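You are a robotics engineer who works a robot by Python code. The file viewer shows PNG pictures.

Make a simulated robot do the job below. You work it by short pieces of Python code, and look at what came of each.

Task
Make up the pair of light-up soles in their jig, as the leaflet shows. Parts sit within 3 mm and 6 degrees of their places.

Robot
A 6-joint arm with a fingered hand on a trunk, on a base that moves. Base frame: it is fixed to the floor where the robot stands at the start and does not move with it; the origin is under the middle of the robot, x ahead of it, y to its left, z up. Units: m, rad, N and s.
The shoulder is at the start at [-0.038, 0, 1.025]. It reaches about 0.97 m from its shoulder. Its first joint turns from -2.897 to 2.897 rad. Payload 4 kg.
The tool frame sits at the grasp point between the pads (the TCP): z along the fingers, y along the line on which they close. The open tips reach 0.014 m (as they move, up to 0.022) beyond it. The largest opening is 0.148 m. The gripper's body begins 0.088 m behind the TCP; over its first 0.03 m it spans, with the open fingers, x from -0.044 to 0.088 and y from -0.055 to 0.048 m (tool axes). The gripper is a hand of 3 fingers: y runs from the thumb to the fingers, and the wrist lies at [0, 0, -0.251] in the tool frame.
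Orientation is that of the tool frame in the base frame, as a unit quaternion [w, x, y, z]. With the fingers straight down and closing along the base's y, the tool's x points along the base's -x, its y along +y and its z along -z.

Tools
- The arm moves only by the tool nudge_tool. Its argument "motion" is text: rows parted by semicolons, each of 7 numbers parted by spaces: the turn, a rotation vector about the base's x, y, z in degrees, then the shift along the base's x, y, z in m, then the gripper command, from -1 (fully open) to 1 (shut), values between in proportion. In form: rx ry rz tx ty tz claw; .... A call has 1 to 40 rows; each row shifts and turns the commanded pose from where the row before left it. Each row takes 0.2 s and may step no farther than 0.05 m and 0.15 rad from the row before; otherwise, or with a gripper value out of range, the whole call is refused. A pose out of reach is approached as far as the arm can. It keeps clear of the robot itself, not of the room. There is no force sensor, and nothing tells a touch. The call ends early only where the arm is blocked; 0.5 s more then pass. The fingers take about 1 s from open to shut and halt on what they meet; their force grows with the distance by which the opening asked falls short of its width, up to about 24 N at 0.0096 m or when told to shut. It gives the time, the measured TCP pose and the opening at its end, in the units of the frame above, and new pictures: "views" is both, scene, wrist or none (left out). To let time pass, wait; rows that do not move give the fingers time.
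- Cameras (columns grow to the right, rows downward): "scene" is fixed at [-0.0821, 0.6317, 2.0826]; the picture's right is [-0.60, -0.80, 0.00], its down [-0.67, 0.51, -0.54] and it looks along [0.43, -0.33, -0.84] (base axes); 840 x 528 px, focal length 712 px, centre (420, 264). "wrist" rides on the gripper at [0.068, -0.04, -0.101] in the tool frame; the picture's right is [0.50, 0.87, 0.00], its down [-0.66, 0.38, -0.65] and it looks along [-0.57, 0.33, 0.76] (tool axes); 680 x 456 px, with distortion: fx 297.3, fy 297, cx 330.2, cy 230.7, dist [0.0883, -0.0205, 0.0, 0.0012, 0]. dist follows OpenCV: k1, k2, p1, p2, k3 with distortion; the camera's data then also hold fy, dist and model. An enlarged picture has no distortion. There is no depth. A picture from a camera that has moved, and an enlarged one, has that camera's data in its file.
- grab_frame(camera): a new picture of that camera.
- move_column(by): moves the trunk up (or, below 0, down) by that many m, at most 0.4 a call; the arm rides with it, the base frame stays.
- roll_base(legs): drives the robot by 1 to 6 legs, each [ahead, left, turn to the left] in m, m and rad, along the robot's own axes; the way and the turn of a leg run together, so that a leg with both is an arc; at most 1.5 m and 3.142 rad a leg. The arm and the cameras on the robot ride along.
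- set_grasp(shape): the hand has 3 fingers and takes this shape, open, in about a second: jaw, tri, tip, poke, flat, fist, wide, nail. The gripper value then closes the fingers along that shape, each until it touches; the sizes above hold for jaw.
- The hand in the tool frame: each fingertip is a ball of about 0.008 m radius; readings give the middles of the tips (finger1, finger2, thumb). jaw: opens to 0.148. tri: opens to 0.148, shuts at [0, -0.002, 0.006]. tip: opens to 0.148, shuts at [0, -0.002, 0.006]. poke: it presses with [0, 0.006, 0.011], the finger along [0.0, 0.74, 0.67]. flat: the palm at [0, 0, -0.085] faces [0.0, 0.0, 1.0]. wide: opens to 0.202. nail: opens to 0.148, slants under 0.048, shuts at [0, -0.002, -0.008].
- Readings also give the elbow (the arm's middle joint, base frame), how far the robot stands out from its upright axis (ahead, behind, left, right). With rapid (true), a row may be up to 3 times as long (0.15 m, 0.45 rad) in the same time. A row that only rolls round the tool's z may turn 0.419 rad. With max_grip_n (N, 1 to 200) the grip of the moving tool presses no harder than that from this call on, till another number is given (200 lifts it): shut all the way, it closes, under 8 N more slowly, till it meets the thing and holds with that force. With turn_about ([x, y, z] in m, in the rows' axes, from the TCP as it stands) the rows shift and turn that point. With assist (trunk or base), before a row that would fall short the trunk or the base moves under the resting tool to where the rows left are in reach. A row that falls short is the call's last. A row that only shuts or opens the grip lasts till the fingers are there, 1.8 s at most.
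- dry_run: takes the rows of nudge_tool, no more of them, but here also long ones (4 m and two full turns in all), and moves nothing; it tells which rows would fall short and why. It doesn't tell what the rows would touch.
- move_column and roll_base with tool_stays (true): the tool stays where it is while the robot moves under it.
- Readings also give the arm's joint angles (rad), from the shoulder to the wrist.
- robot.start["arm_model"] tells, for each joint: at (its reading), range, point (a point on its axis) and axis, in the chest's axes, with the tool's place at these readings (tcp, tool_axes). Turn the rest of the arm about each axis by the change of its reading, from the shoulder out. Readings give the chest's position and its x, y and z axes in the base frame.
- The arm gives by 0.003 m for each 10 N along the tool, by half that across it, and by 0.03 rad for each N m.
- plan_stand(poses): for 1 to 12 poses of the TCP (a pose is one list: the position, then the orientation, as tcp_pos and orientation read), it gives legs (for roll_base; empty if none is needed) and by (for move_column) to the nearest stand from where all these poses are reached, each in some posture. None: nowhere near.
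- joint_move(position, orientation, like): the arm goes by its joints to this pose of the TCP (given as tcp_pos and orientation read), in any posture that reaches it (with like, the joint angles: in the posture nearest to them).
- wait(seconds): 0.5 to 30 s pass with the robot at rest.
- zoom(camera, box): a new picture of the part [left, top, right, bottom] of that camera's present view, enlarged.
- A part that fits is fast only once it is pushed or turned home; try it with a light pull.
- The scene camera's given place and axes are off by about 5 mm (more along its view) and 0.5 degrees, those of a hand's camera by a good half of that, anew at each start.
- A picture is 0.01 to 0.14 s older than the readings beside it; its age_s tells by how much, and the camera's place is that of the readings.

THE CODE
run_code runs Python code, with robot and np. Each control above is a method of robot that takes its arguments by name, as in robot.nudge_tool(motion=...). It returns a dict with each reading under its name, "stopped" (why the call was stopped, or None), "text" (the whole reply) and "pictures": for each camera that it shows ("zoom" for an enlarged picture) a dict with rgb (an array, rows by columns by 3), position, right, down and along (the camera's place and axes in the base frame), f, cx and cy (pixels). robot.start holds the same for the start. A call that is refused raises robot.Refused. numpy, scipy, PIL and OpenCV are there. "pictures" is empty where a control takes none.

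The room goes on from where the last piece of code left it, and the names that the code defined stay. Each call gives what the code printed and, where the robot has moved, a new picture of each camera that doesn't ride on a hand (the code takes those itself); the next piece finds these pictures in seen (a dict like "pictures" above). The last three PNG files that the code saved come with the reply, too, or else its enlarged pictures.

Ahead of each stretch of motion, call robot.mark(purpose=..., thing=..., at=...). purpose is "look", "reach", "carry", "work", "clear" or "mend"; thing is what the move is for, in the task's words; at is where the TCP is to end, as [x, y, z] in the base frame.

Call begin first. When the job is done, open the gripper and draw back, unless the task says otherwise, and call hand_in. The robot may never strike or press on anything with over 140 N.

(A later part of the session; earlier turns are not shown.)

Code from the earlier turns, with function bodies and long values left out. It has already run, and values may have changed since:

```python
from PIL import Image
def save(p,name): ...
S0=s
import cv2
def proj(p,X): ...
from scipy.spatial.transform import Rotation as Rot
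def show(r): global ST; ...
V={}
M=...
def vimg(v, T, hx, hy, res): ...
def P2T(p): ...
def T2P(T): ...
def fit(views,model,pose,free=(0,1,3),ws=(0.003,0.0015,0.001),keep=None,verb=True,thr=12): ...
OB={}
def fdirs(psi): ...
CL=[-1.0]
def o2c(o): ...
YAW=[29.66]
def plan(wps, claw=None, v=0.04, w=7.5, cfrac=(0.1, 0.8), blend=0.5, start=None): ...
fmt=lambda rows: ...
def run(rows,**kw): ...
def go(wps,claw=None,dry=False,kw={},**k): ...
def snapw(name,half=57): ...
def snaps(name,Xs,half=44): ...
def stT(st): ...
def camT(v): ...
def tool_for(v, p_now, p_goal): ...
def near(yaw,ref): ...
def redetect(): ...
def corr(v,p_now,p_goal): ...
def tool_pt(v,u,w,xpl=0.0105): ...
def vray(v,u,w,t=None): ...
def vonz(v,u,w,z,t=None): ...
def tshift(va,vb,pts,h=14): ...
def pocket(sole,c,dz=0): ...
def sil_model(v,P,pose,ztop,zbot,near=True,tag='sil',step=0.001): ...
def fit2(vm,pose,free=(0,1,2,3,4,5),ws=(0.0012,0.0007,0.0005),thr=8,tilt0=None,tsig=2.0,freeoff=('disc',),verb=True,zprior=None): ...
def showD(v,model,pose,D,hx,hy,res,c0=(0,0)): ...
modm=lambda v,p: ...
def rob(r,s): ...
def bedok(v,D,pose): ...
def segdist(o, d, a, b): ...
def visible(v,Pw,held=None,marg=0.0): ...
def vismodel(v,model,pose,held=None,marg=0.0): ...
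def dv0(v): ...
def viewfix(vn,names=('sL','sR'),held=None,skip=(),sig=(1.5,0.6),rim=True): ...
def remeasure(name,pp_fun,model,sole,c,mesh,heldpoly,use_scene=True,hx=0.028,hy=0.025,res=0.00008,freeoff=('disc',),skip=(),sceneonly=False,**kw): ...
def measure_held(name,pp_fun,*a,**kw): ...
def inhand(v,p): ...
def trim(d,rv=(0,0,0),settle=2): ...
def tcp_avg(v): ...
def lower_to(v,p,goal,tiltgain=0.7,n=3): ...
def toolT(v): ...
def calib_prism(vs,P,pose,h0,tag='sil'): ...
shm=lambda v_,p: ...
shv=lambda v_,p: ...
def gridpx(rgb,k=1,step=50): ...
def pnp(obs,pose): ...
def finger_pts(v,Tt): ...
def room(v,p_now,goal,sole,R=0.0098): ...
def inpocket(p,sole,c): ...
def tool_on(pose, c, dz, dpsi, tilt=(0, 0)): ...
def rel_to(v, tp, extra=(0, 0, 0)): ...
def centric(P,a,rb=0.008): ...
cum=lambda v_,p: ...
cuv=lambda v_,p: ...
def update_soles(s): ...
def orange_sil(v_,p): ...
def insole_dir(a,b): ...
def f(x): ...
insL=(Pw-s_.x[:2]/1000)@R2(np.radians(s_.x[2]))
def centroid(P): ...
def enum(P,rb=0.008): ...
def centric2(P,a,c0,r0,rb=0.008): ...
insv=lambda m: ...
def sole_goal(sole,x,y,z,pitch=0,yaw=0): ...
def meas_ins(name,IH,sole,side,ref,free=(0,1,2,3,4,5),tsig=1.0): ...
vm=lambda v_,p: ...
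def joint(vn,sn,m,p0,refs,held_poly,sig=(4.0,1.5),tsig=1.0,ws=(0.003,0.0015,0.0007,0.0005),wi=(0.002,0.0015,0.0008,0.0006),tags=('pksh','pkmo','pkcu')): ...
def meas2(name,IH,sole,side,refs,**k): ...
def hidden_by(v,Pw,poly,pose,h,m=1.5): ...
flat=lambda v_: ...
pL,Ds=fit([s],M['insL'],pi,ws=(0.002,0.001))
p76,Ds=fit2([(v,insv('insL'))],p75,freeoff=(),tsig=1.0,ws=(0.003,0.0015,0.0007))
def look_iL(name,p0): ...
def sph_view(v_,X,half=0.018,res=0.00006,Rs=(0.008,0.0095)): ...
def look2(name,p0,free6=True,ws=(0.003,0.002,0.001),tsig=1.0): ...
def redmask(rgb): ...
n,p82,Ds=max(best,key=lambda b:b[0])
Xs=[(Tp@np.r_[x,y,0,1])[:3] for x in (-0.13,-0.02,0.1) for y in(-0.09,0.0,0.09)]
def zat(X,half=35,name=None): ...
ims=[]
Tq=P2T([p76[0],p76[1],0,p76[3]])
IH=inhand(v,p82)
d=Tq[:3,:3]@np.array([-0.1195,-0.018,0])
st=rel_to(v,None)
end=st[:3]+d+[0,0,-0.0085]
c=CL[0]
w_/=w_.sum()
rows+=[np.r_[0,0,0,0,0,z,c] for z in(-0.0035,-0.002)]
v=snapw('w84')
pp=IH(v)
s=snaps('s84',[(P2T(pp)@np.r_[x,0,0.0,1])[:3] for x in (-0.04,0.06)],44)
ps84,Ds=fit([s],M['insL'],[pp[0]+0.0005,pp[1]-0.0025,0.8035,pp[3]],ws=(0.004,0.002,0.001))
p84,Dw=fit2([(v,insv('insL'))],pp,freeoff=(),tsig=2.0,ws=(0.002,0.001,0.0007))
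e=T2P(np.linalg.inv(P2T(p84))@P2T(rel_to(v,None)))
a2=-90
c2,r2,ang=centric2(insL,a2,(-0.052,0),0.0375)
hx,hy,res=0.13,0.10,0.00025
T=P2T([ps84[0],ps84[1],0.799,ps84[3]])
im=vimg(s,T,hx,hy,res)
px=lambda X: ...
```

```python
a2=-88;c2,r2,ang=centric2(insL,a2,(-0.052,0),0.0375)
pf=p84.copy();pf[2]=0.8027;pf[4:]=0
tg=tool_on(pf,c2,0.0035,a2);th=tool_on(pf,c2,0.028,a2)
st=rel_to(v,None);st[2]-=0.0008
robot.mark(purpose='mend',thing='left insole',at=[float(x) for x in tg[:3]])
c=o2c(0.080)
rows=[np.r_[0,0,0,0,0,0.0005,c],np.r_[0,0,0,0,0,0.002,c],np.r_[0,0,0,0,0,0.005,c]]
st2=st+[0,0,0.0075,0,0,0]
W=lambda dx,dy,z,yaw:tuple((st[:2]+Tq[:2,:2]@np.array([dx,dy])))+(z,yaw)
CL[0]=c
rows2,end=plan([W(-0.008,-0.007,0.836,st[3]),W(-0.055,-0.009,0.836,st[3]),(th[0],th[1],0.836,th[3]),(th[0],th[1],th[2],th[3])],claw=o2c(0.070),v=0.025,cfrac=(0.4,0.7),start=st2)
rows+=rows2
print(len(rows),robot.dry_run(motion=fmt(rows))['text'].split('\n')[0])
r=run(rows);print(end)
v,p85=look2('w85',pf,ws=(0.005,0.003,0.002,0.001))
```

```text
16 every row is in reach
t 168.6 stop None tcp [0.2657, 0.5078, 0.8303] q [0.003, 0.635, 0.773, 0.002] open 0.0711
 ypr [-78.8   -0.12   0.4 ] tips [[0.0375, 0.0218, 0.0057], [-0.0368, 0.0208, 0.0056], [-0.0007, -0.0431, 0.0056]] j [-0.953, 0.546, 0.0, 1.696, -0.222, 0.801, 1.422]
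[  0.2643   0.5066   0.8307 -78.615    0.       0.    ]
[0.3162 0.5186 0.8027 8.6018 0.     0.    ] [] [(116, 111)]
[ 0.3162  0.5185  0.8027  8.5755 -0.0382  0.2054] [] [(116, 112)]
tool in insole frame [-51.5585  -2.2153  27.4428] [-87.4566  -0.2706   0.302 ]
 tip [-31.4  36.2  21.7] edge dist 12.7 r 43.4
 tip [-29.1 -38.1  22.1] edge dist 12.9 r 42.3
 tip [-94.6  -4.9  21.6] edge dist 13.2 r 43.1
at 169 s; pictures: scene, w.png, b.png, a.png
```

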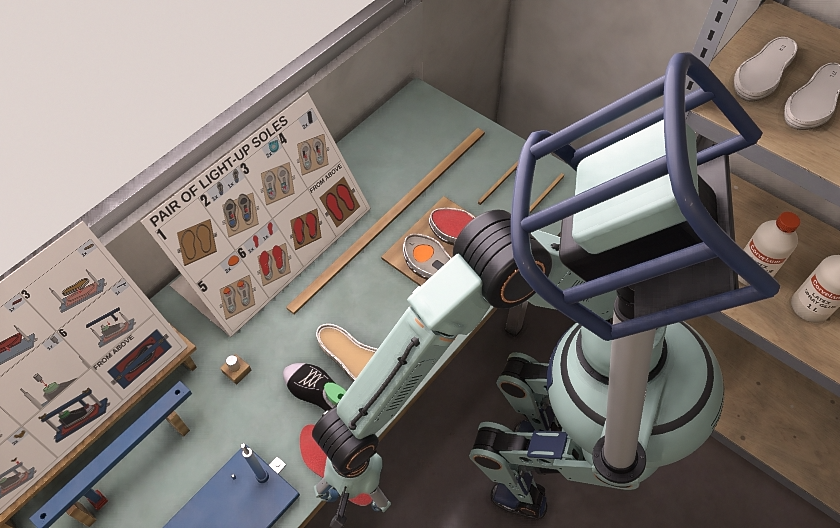

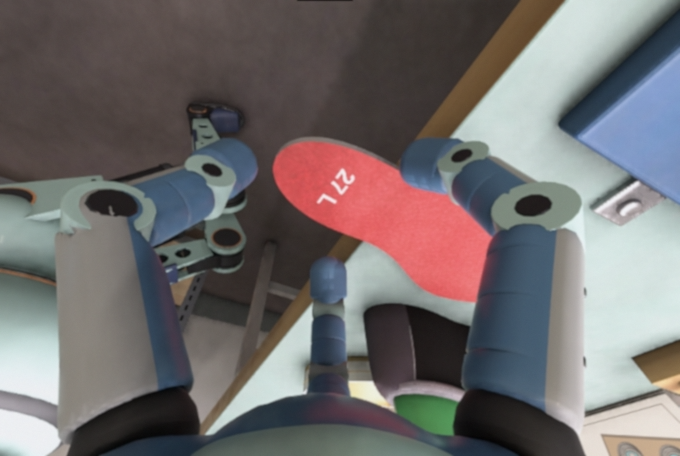

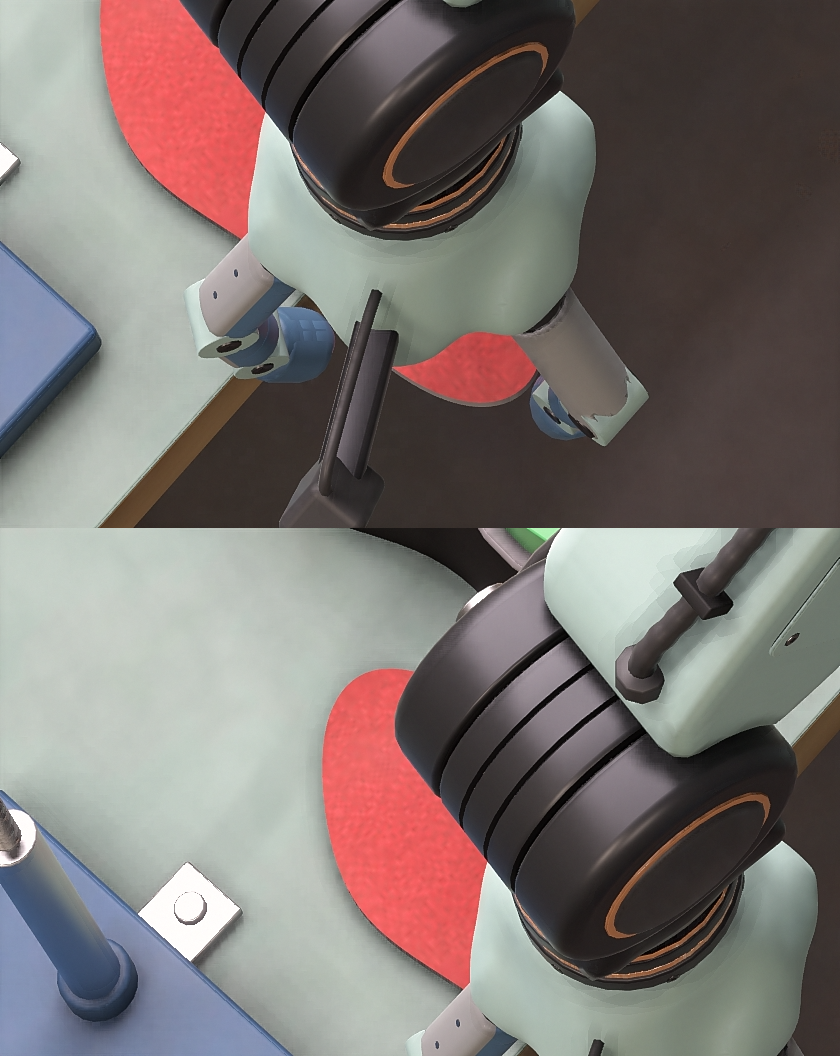

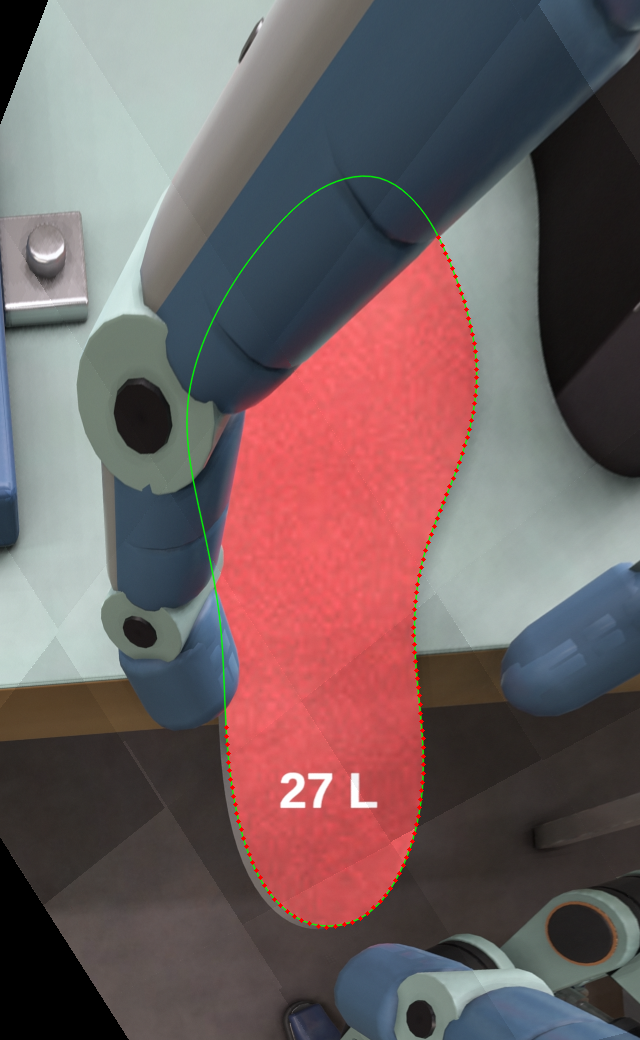

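```python
pf=p85.copy();pf[4:]*=0.5
tg=tool_on(pf,c2,0.0036,a2);st=rel_to(v,None);tg[3]=near(tg[3],st[3])
d=tg[:3]-st[:3];rv=(Rot.from_euler('ZYX',tg[3:],degrees=True)*Rot.from_euler('ZYX',st[3:],degrees=True).inv()).as_rotvec(degrees=True);print(d*1000,rv)
c=CL[0]
rows=[np.r_[rv*a_,d[:2]*a_,d[2]*z,c] for a_,z in zip((0.7,0.3,0,0),(0.22,0.35,0.28,0.15))]+[np.r_[np.zeros(6),c]]
r=run(rows)
v,p86=look2('w86',p85)
```

```text
[ -0.5858   0.4977 -23.8208] [ 0.1046  0.3526 -0.5432]
t 169.9 stop None tcp [0.2644, 0.5074, 0.8079] q [-0.001, 0.639, 0.769, -0.002] open 0.0711
 ypr [-79.45  -0.06  -0.25] tips [[0.0375, 0.0218, 0.0057], [-0.0368, 0.0208, 0.0056], [-0.0007, -0.0431, 0.0056]] j [-0.941, 0.586, 0.0, 1.7, -0.213, 0.757, 1.419]
[ 0.3162  0.5179  0.8027  8.6504 -0.0382  0.2054] [] [(110, 107)]
[0.3161 0.5181 0.8031 8.4254 0.1143 0.7154] [] [(111, 106)]
tool in insole frame [-51.6026  -2.4357   4.1993] [-87.8215  -0.7548  -0.2565]
 tip [-31.3  35.8  -2.1] edge dist 12.3 r 43.4
 tip [-29.4 -38.5  -1. ] edge dist 13.2 r 42.3
 tip [-94.7  -4.8  -1.2] edge dist 13.3 r 43.1
at 170 s; pictures: scene, w.png, b.png, a.png
```

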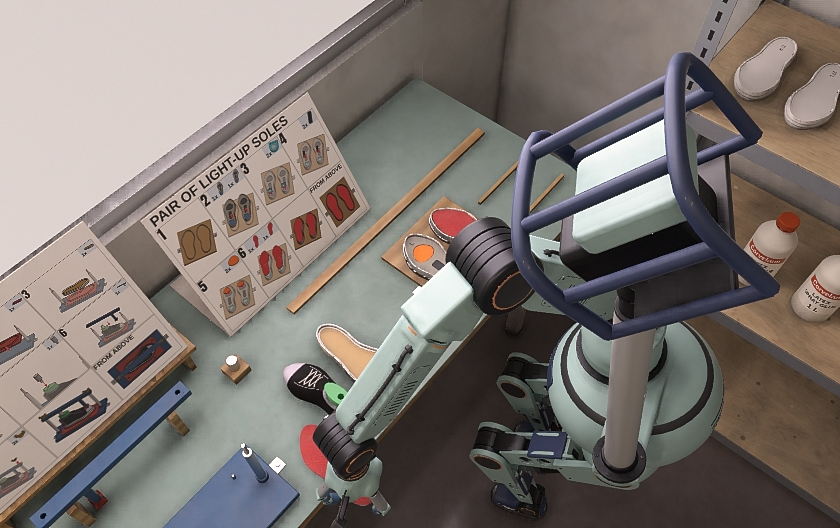

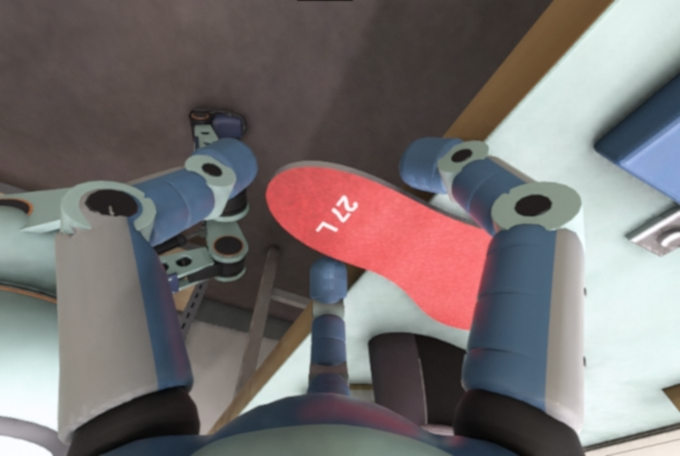

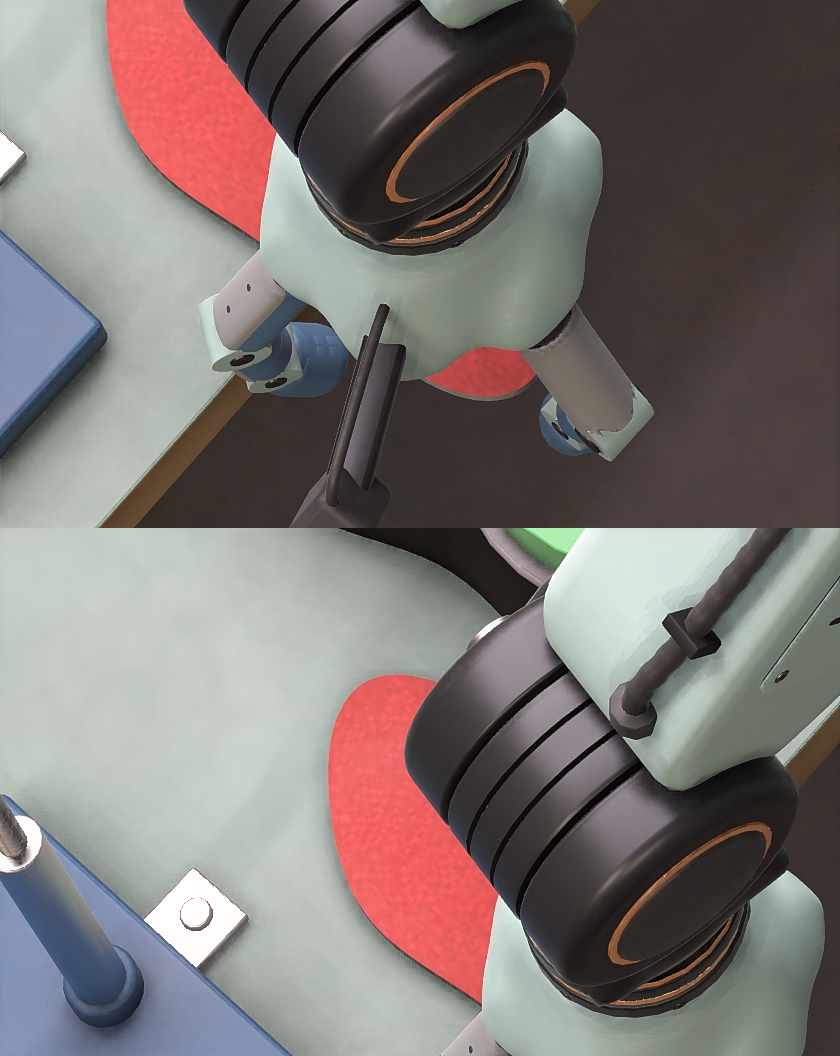

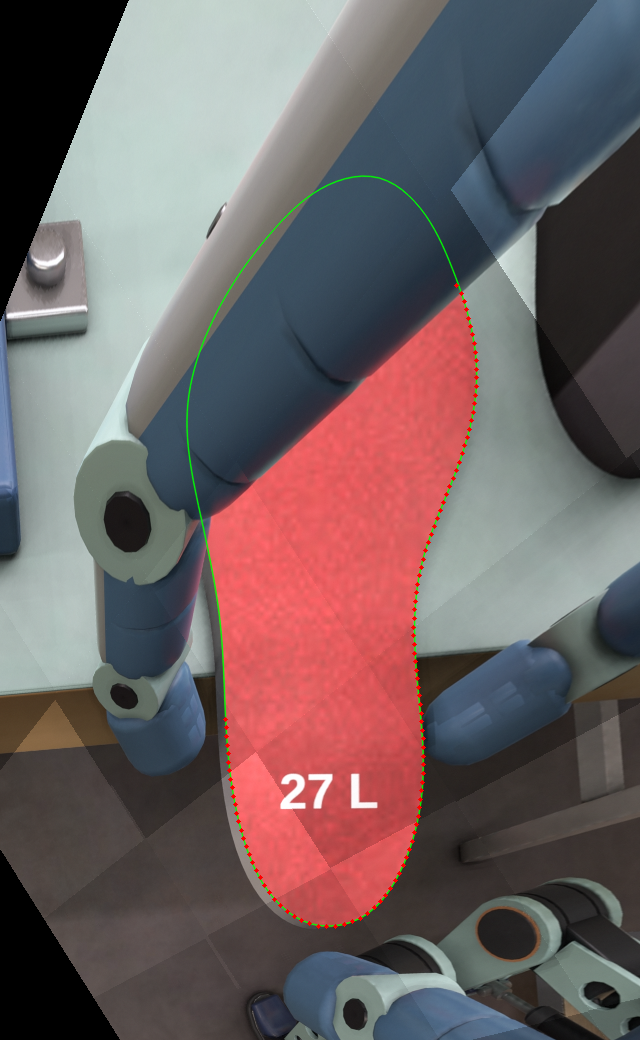

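```python
c=CL[0];c1=o2c(0.050)
r=run([np.r_[0,0,0,0,0,-0.0005,c],np.r_[np.zeros(6),c1],np.r_[np.zeros(6),c1]],max_grip_n=9)
v,p87=look2('w87',p86)
ok=0.0515<ST['opening']<0.058
print('ok',ok)
```

```text
t 171.5 stop None tcp [0.2637, 0.5073, 0.8057] q [-0.001, 0.639, 0.769, -0.002] open 0.0554
 ypr [-79.45  -0.06  -0.25] tips [[0.0294, 0.0166, 0.0052], [-0.0299, 0.0164, 0.0055], [-0.0003, -0.0339, 0.0045]] j [-0.941, 0.588, 0.0, 1.7, -0.213, 0.756, 1.419]
[0.3159 0.5178 0.8031 8.0562 0.1143 0.7154] [] [(81, 80)]
[0.316  0.5176 0.8027 7.9748 0.2147 0.5789] [] [(80, 80)]
tool in insole frame [-52.4377  -2.5938   2.9252] [-87.3985  -0.6766  -0.1658]
 tip [-37.2  27.5  -2.7] edge dist 4.4 r 33.8
 tip [-34.7 -31.8  -2.3] edge dist 6.2 r 34.1
 tip [-86.3  -4.5  -1.5] edge dist 4.9 r 33.9
ok True
at 172 s; pictures: scene, w.png, b.png, a.png
```

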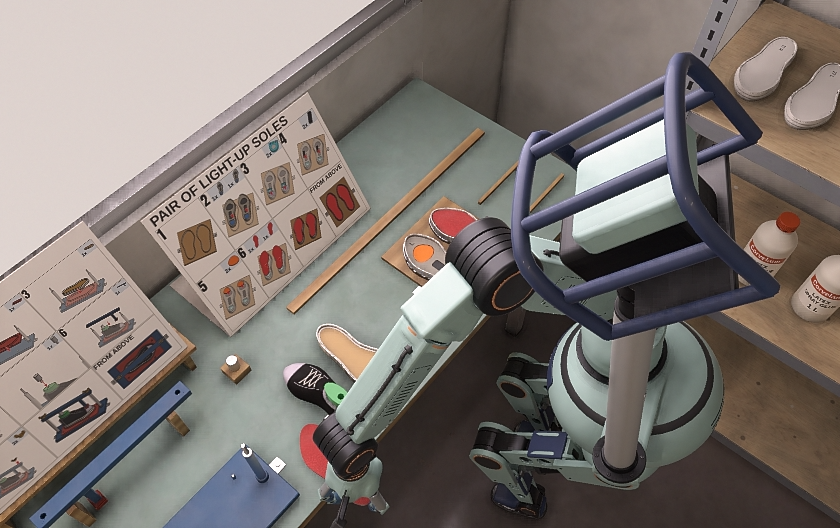

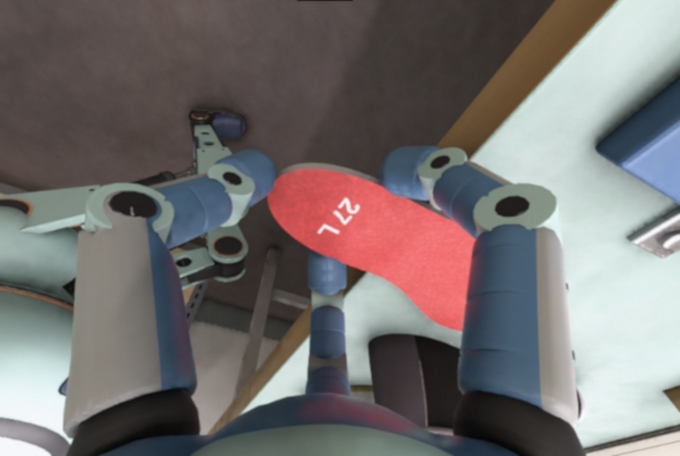

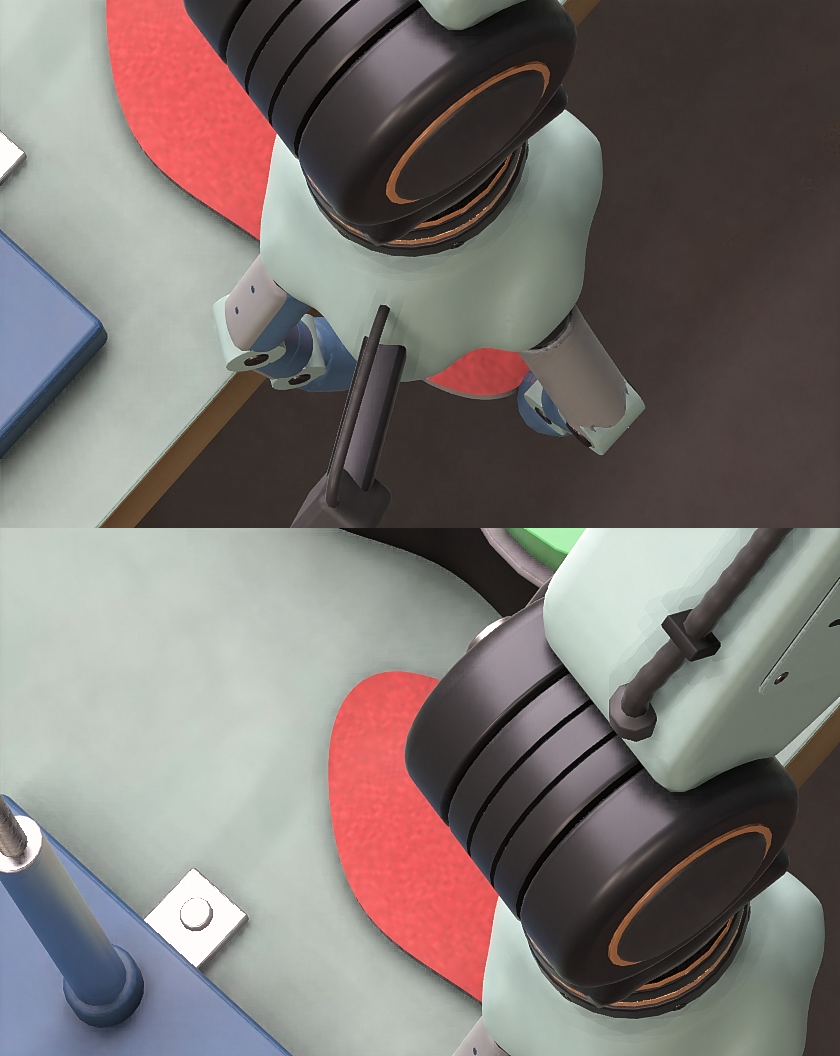

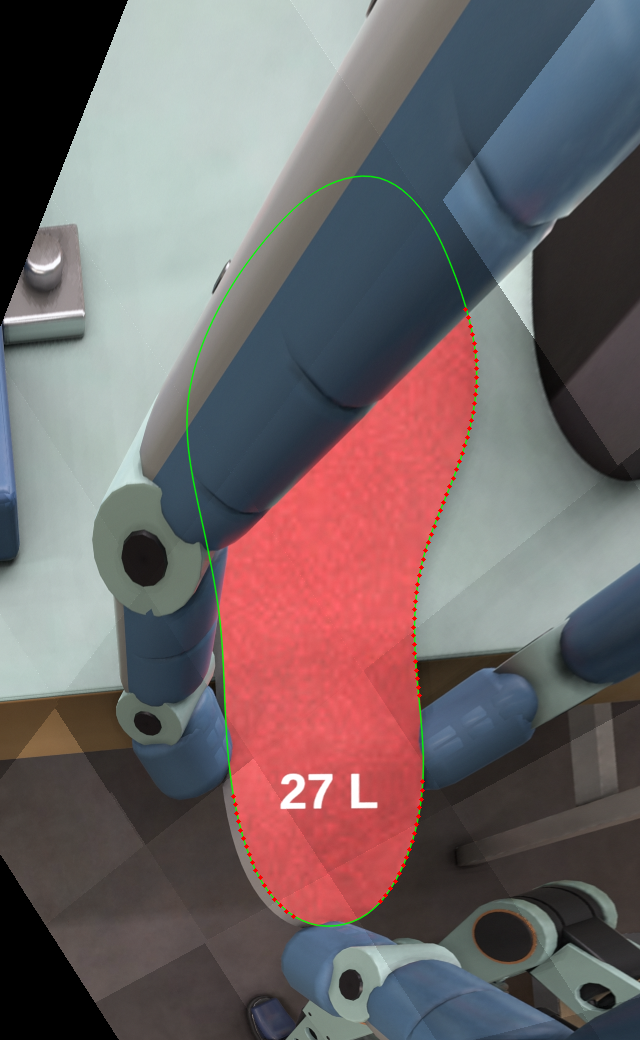

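```python
tpL=tool_for(v,p87,sole_goal('sL',0.0004,0,0.0178,4.8));print(tpL)
robot.mark(purpose='carry',thing='left insole',at=[float(x) for x in tpL[:3]])
IH=inhand(v,p87);c=CL[0]
r=run([np.r_[0,0,0,0,0,z,c] for z in (0.003,0.006,0.008,0.005)])
v=snapw('w88');v['dv']=dv0(v)
v,p88=look2('w88',IH(v),tsig=2.0)
```

```text
[  0.4794   0.0936   0.8502 -74.331   -0.4286  -4.8564]
t 172.6 stop None tcp [0.263, 0.5072, 0.8286] q [-0.002, 0.638, 0.77, -0.003] open 0.055
 ypr [-79.29  -0.04  -0.41] tips [[0.0294, 0.0166, 0.0052], [-0.0299, 0.0164, 0.0055], [-0.0003, -0.0339, 0.0045]] j [-0.948, 0.55, 0.0, 1.696, -0.204, 0.798, 1.414]
[0.3158 0.5173 0.8247 8.1544 0.2836 0.6555] [] [(79, 66)]
[ 0.3163  0.5164  0.823   8.3434  0.1779 -0.2582] [] [(79, 79)]
tool in insole frame [-52.971   -1.5659   4.6622] [-87.6827   0.242   -0.2311]
 tip [-37.6  28.5  -0.5] edge dist 5.4 r 33.8
 tip [-35.4 -30.8  -1. ] edge dist 5.1 r 34.1
 tip [-86.8  -3.2   0.3] edge dist 5.4 r 33.9
at 173 s; pictures: scene, w.png, b.png, a.png
```

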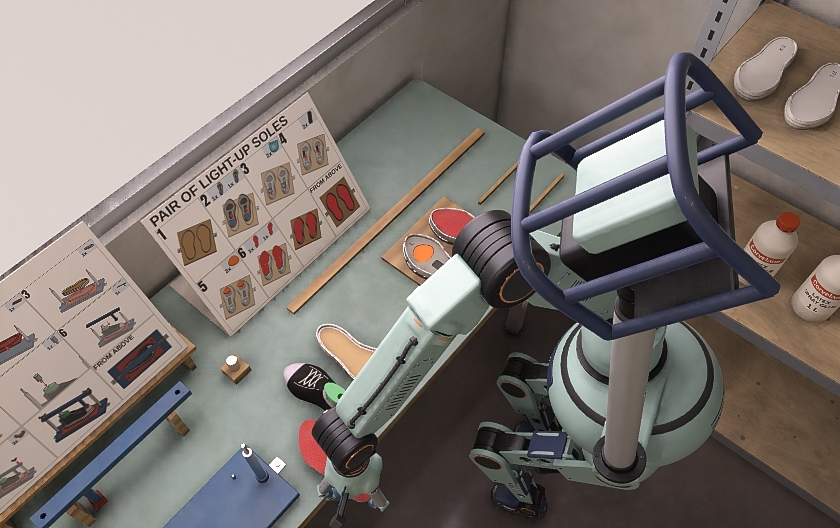

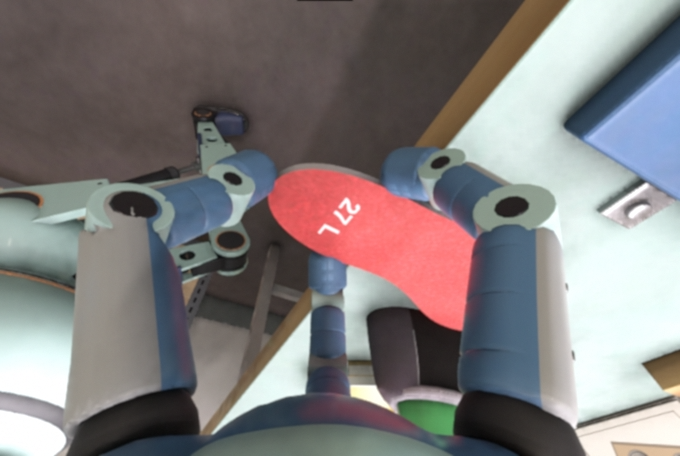

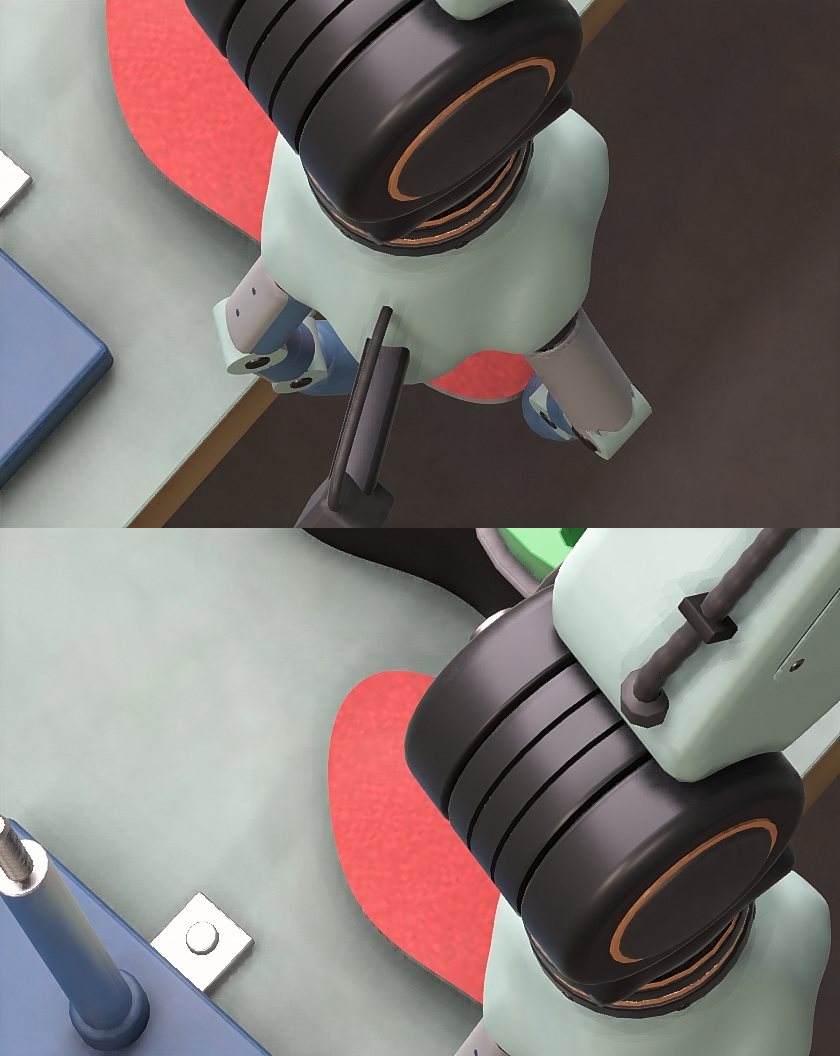

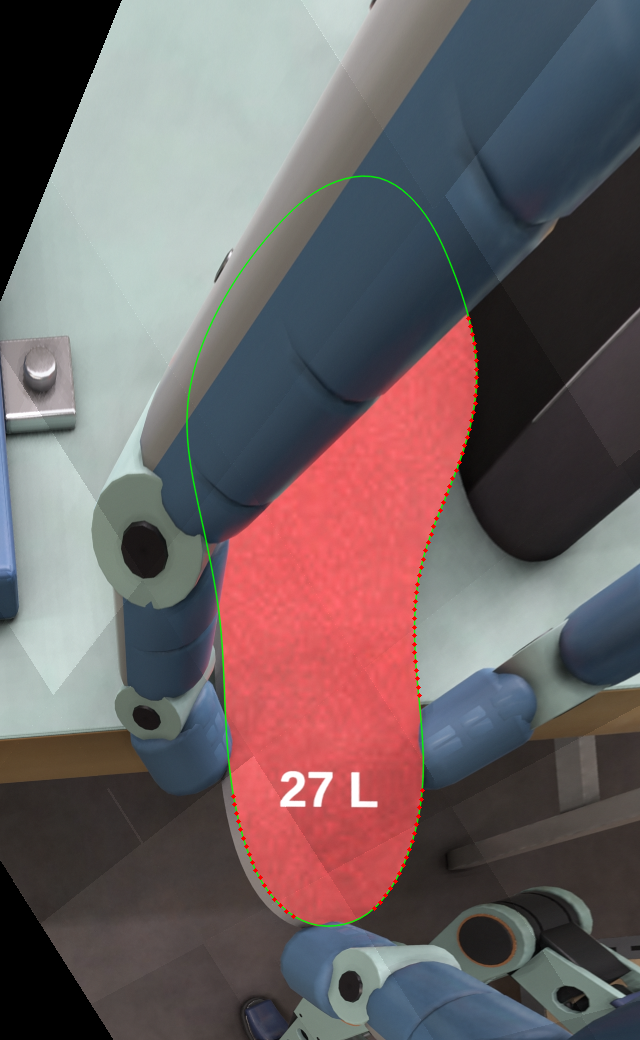

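```python
pa=(IH(v)+p88)/2;IH=inhand(v,pa)
tp=tool_for(v,pa,sole_goal('sL',0.0004,0,0.0178+0.010,4.8));tp[3]=near(tp[3],YAW[0]);print(tp)
st=rel_to(v,None)
wps=[(st[0],st[1],0.925,st[3]),(tp[0],tp[1]+0.01,0.92,tp[3],tp[4],tp[5]),tuple(tp)]
go(wps,v=0.03,start=st,dry=True,blend=0.4)
r=go(wps,v=0.03,start=st,blend=0.4)
v=snapw('w89');v['dv']=dv0(v);pp=IH(v);inpocket(pp,'sL',(0,0));save(v['full'],'w.png')
s=snaps('s89',[(P2T(pp)@np.r_[x,0,0,1])[:3] for x in (-0.05,0.06)],44);Image.fromarray(np.vstack([t['rgb'] for t in s['tiles']])).save('b.png')
```

```text
[  0.4788   0.0945   0.862  -74.4291  -0.0406  -4.9845]
23 every row is in reach
t 177.8 stop None tcp [0.4797, 0.0957, 0.862] q [-0.026, 0.603, 0.797, -0.033] open 0.0549
 ypr [-74.23   0.09  -4.81] tips [[0.0299, 0.0173, 0.0058], [-0.0303, 0.0175, 0.0052], [0.0, -0.0329, 0.0054]] j [0.15, 0.005, 0.0, 2.389, 0.065, 0.644, 0.038]
 err mm [0.9 1.2 0. ] deg [0.2  0.13 0.17]
in pocket frame [ 0.6   1.31 28.96] [0.28 4.63 0.17]
at 178 s; pictures: scene, w.png, b.png
```

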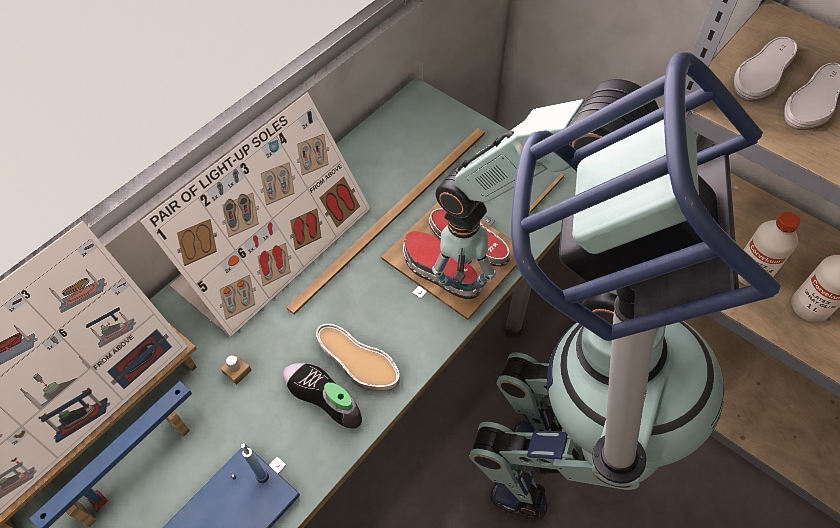

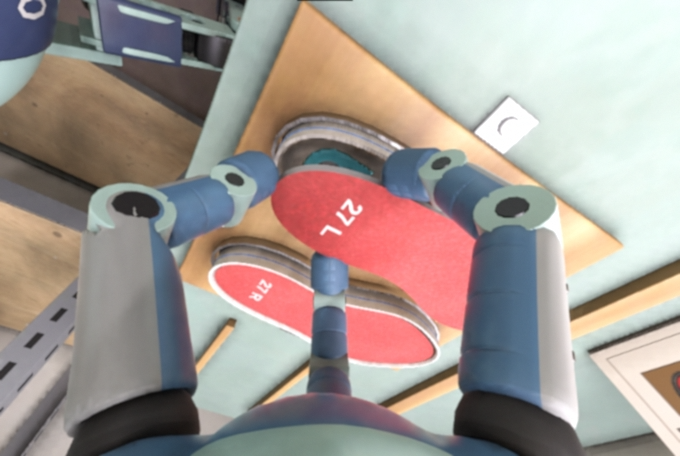

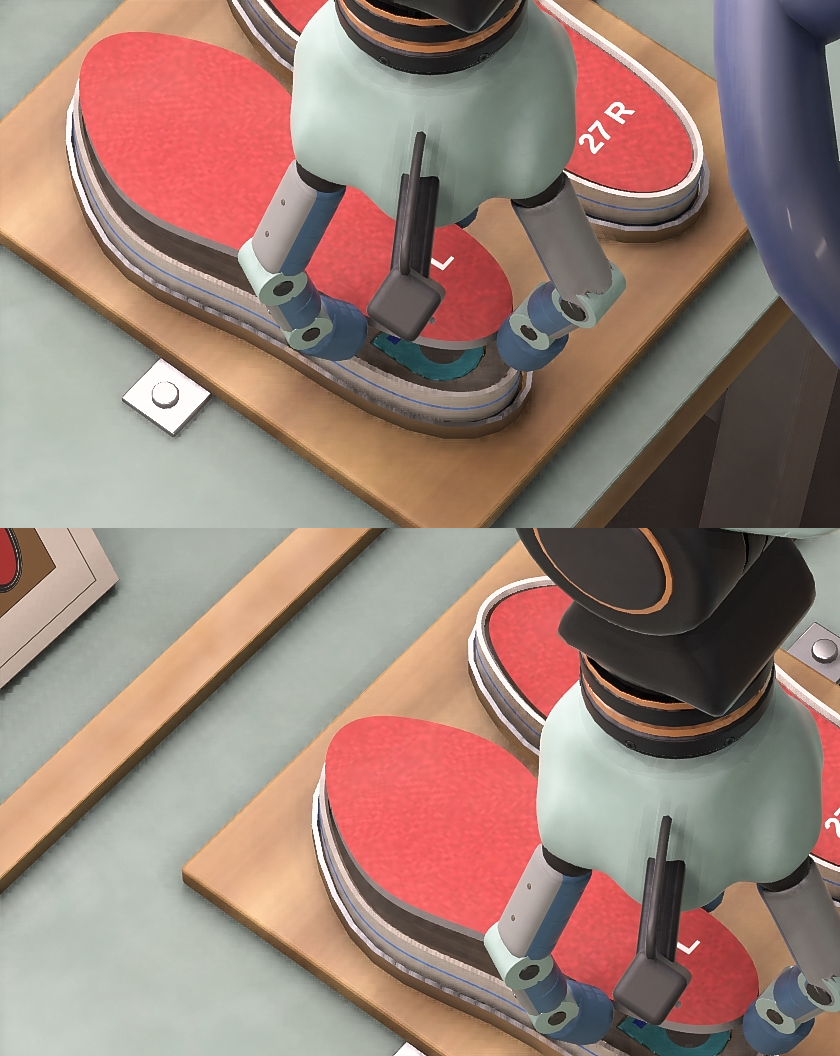

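```python
def rimcheck(sn,n,pi,poly):
    s=V[sn];T=P2T(OB[n]['pose']);c=M['rim'+n[-1]][0];k=hidden_by(s,c['p']@T[:3,:3].T+T[:3,3],poly,pi,0.005,1.0)
    pr,Ds=fit([s],[dict(c,p=c['p'][k],n=c['n'][k])],OB[n]['pose'],ws=(0.002,0.001));print(sn,n,((pr-OB[n]['pose'])[[0,1,3]]*[1000,1000,1]).round(2));return pr
s['tiles']+=[zat(pocket('sR',(0.0,0))[:3],44)]
rimcheck('s89','sL',pp,insL);rimcheck('s89','sR',pp,insL)
p89=joint('w89','s89','insL',pp,('sR','sL'),insL,tags=(),wi=(0.003,0.002,0.001,0.0006),ws=(0.003,0.002,0.001,0.0008));inpocket(p89,'sL',(0,0))
e=T2P(np.linalg.inv(P2T(p89))@P2T(rel_to(v,None)));print('tool in insole frame',e[:3]*1000,e[3:])
```

```text
[ 0.5297  0.1082  0.8252 13.2193  0.      0.    ] [(55, 55, 0.05)]
s89 sL [-0.19 -0.12  0.17]
[ 0.5547  0.0026  0.8252 13.5491  0.      0.    ] [(110, 107, 0.05)]
s89 sR [ 0.01  0.01 -0.04]
dv-d0 [-2.59 -0.55 -1.74 -0.55 -0.21  0.98] [('sR', 138, 137), ('sL', 6, 6)] ins w 85 81 s 154 127
in pocket frame [ 1.2   1.08 29.89] [0.16 5.08 0.11]
tool in insole frame [-54.0633  -2.3837   3.4896] [-87.5297  -0.3305   0.2446]
at 178 s; pictures: a.png
```

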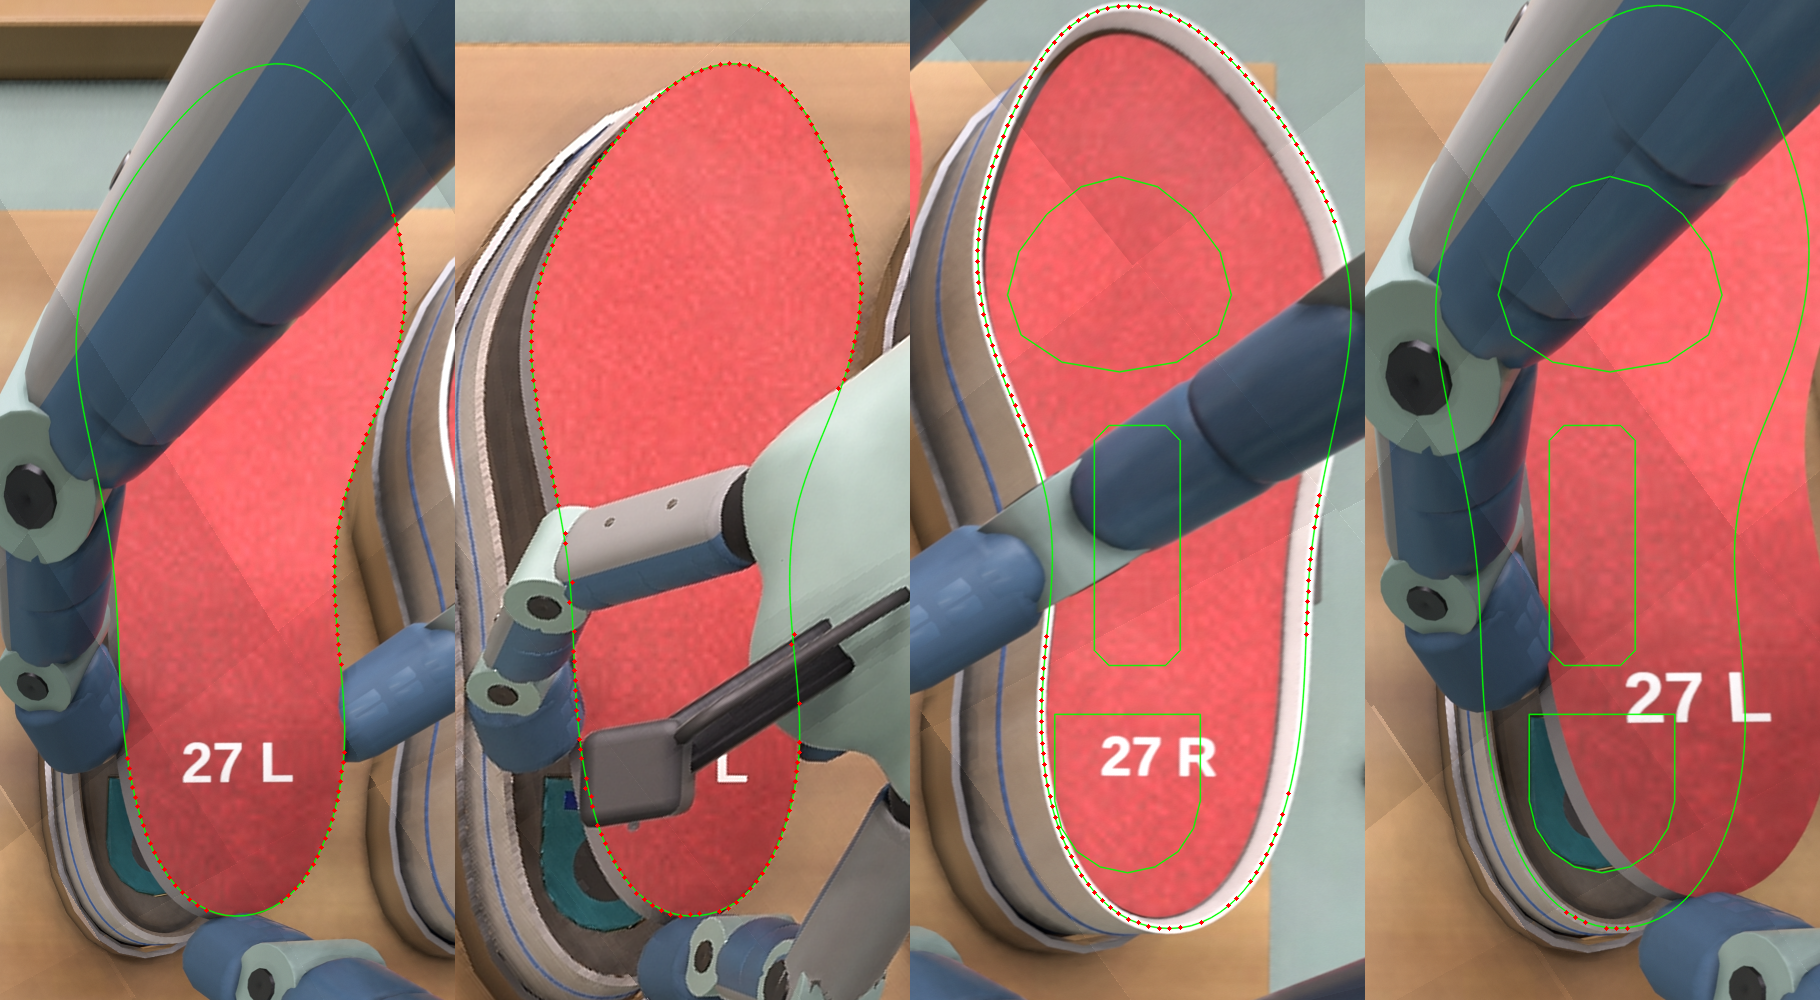

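```python
IH=inhand(v,p89)
g=sole_goal('sL',0.0004,0,0.0180,5.08,yaw=0.05);g[5]=p89[5]
d,rv=corr(v,p89,g);print(d*1000,rv);c=CL[0]
r=run([np.r_[rv*a_,d[:2]*a_,d[2]*z,c] for a_,z in zip((0.8,0.2,0,0),(0.2,0.35,0.3,0.15))]+[np.r_[np.zeros(6),c]])
v,p90=meas2('w90',IH,'sL','L',('sR','sL'),tags=(),wi=(0.003,0.002,0.001,0.0006),ws=(0.003,0.002,0.001,0.0008))
e=T2P(np.linalg.inv(P2T(p90))@P2T(rel_to(v,None)));print('tool in insole frame',e[:3]*1000,e[3:])
```

```text
[ -0.565   -1.1322 -11.8868] [-0.0002  0.001  -0.1091]
t 179.0 stop None tcp [0.4771, 0.0952, 0.8501] q [-0.026, 0.603, 0.797, -0.033] open 0.0549
 ypr [-74.23   0.09  -4.81] tips [[0.0299, 0.0173, 0.0058], [-0.0303, 0.0175, 0.0052], [0.0, -0.0329, 0.0054]] j [0.152, 0.035, 0.0, 2.4, 0.07, 0.604, 0.033]
carried
in pocket frame [ 0.2   0.98 16.42] [0.3  5.11 0.24]
dv-d0 [-1.86 -0.6   0.36  0.29 -0.28  1.55] [('sR', 154, 148)] ins w 84 82 s 149 118
in pocket frame [ 0.5   0.57 18.48] [0.35 4.99 0.27]
tool in insole frame [-54.0678  -2.4623   3.234 ] [-87.5693  -0.4724   0.1322]
at 179 s; pictures: scene, b.png, w.png, a.png
```

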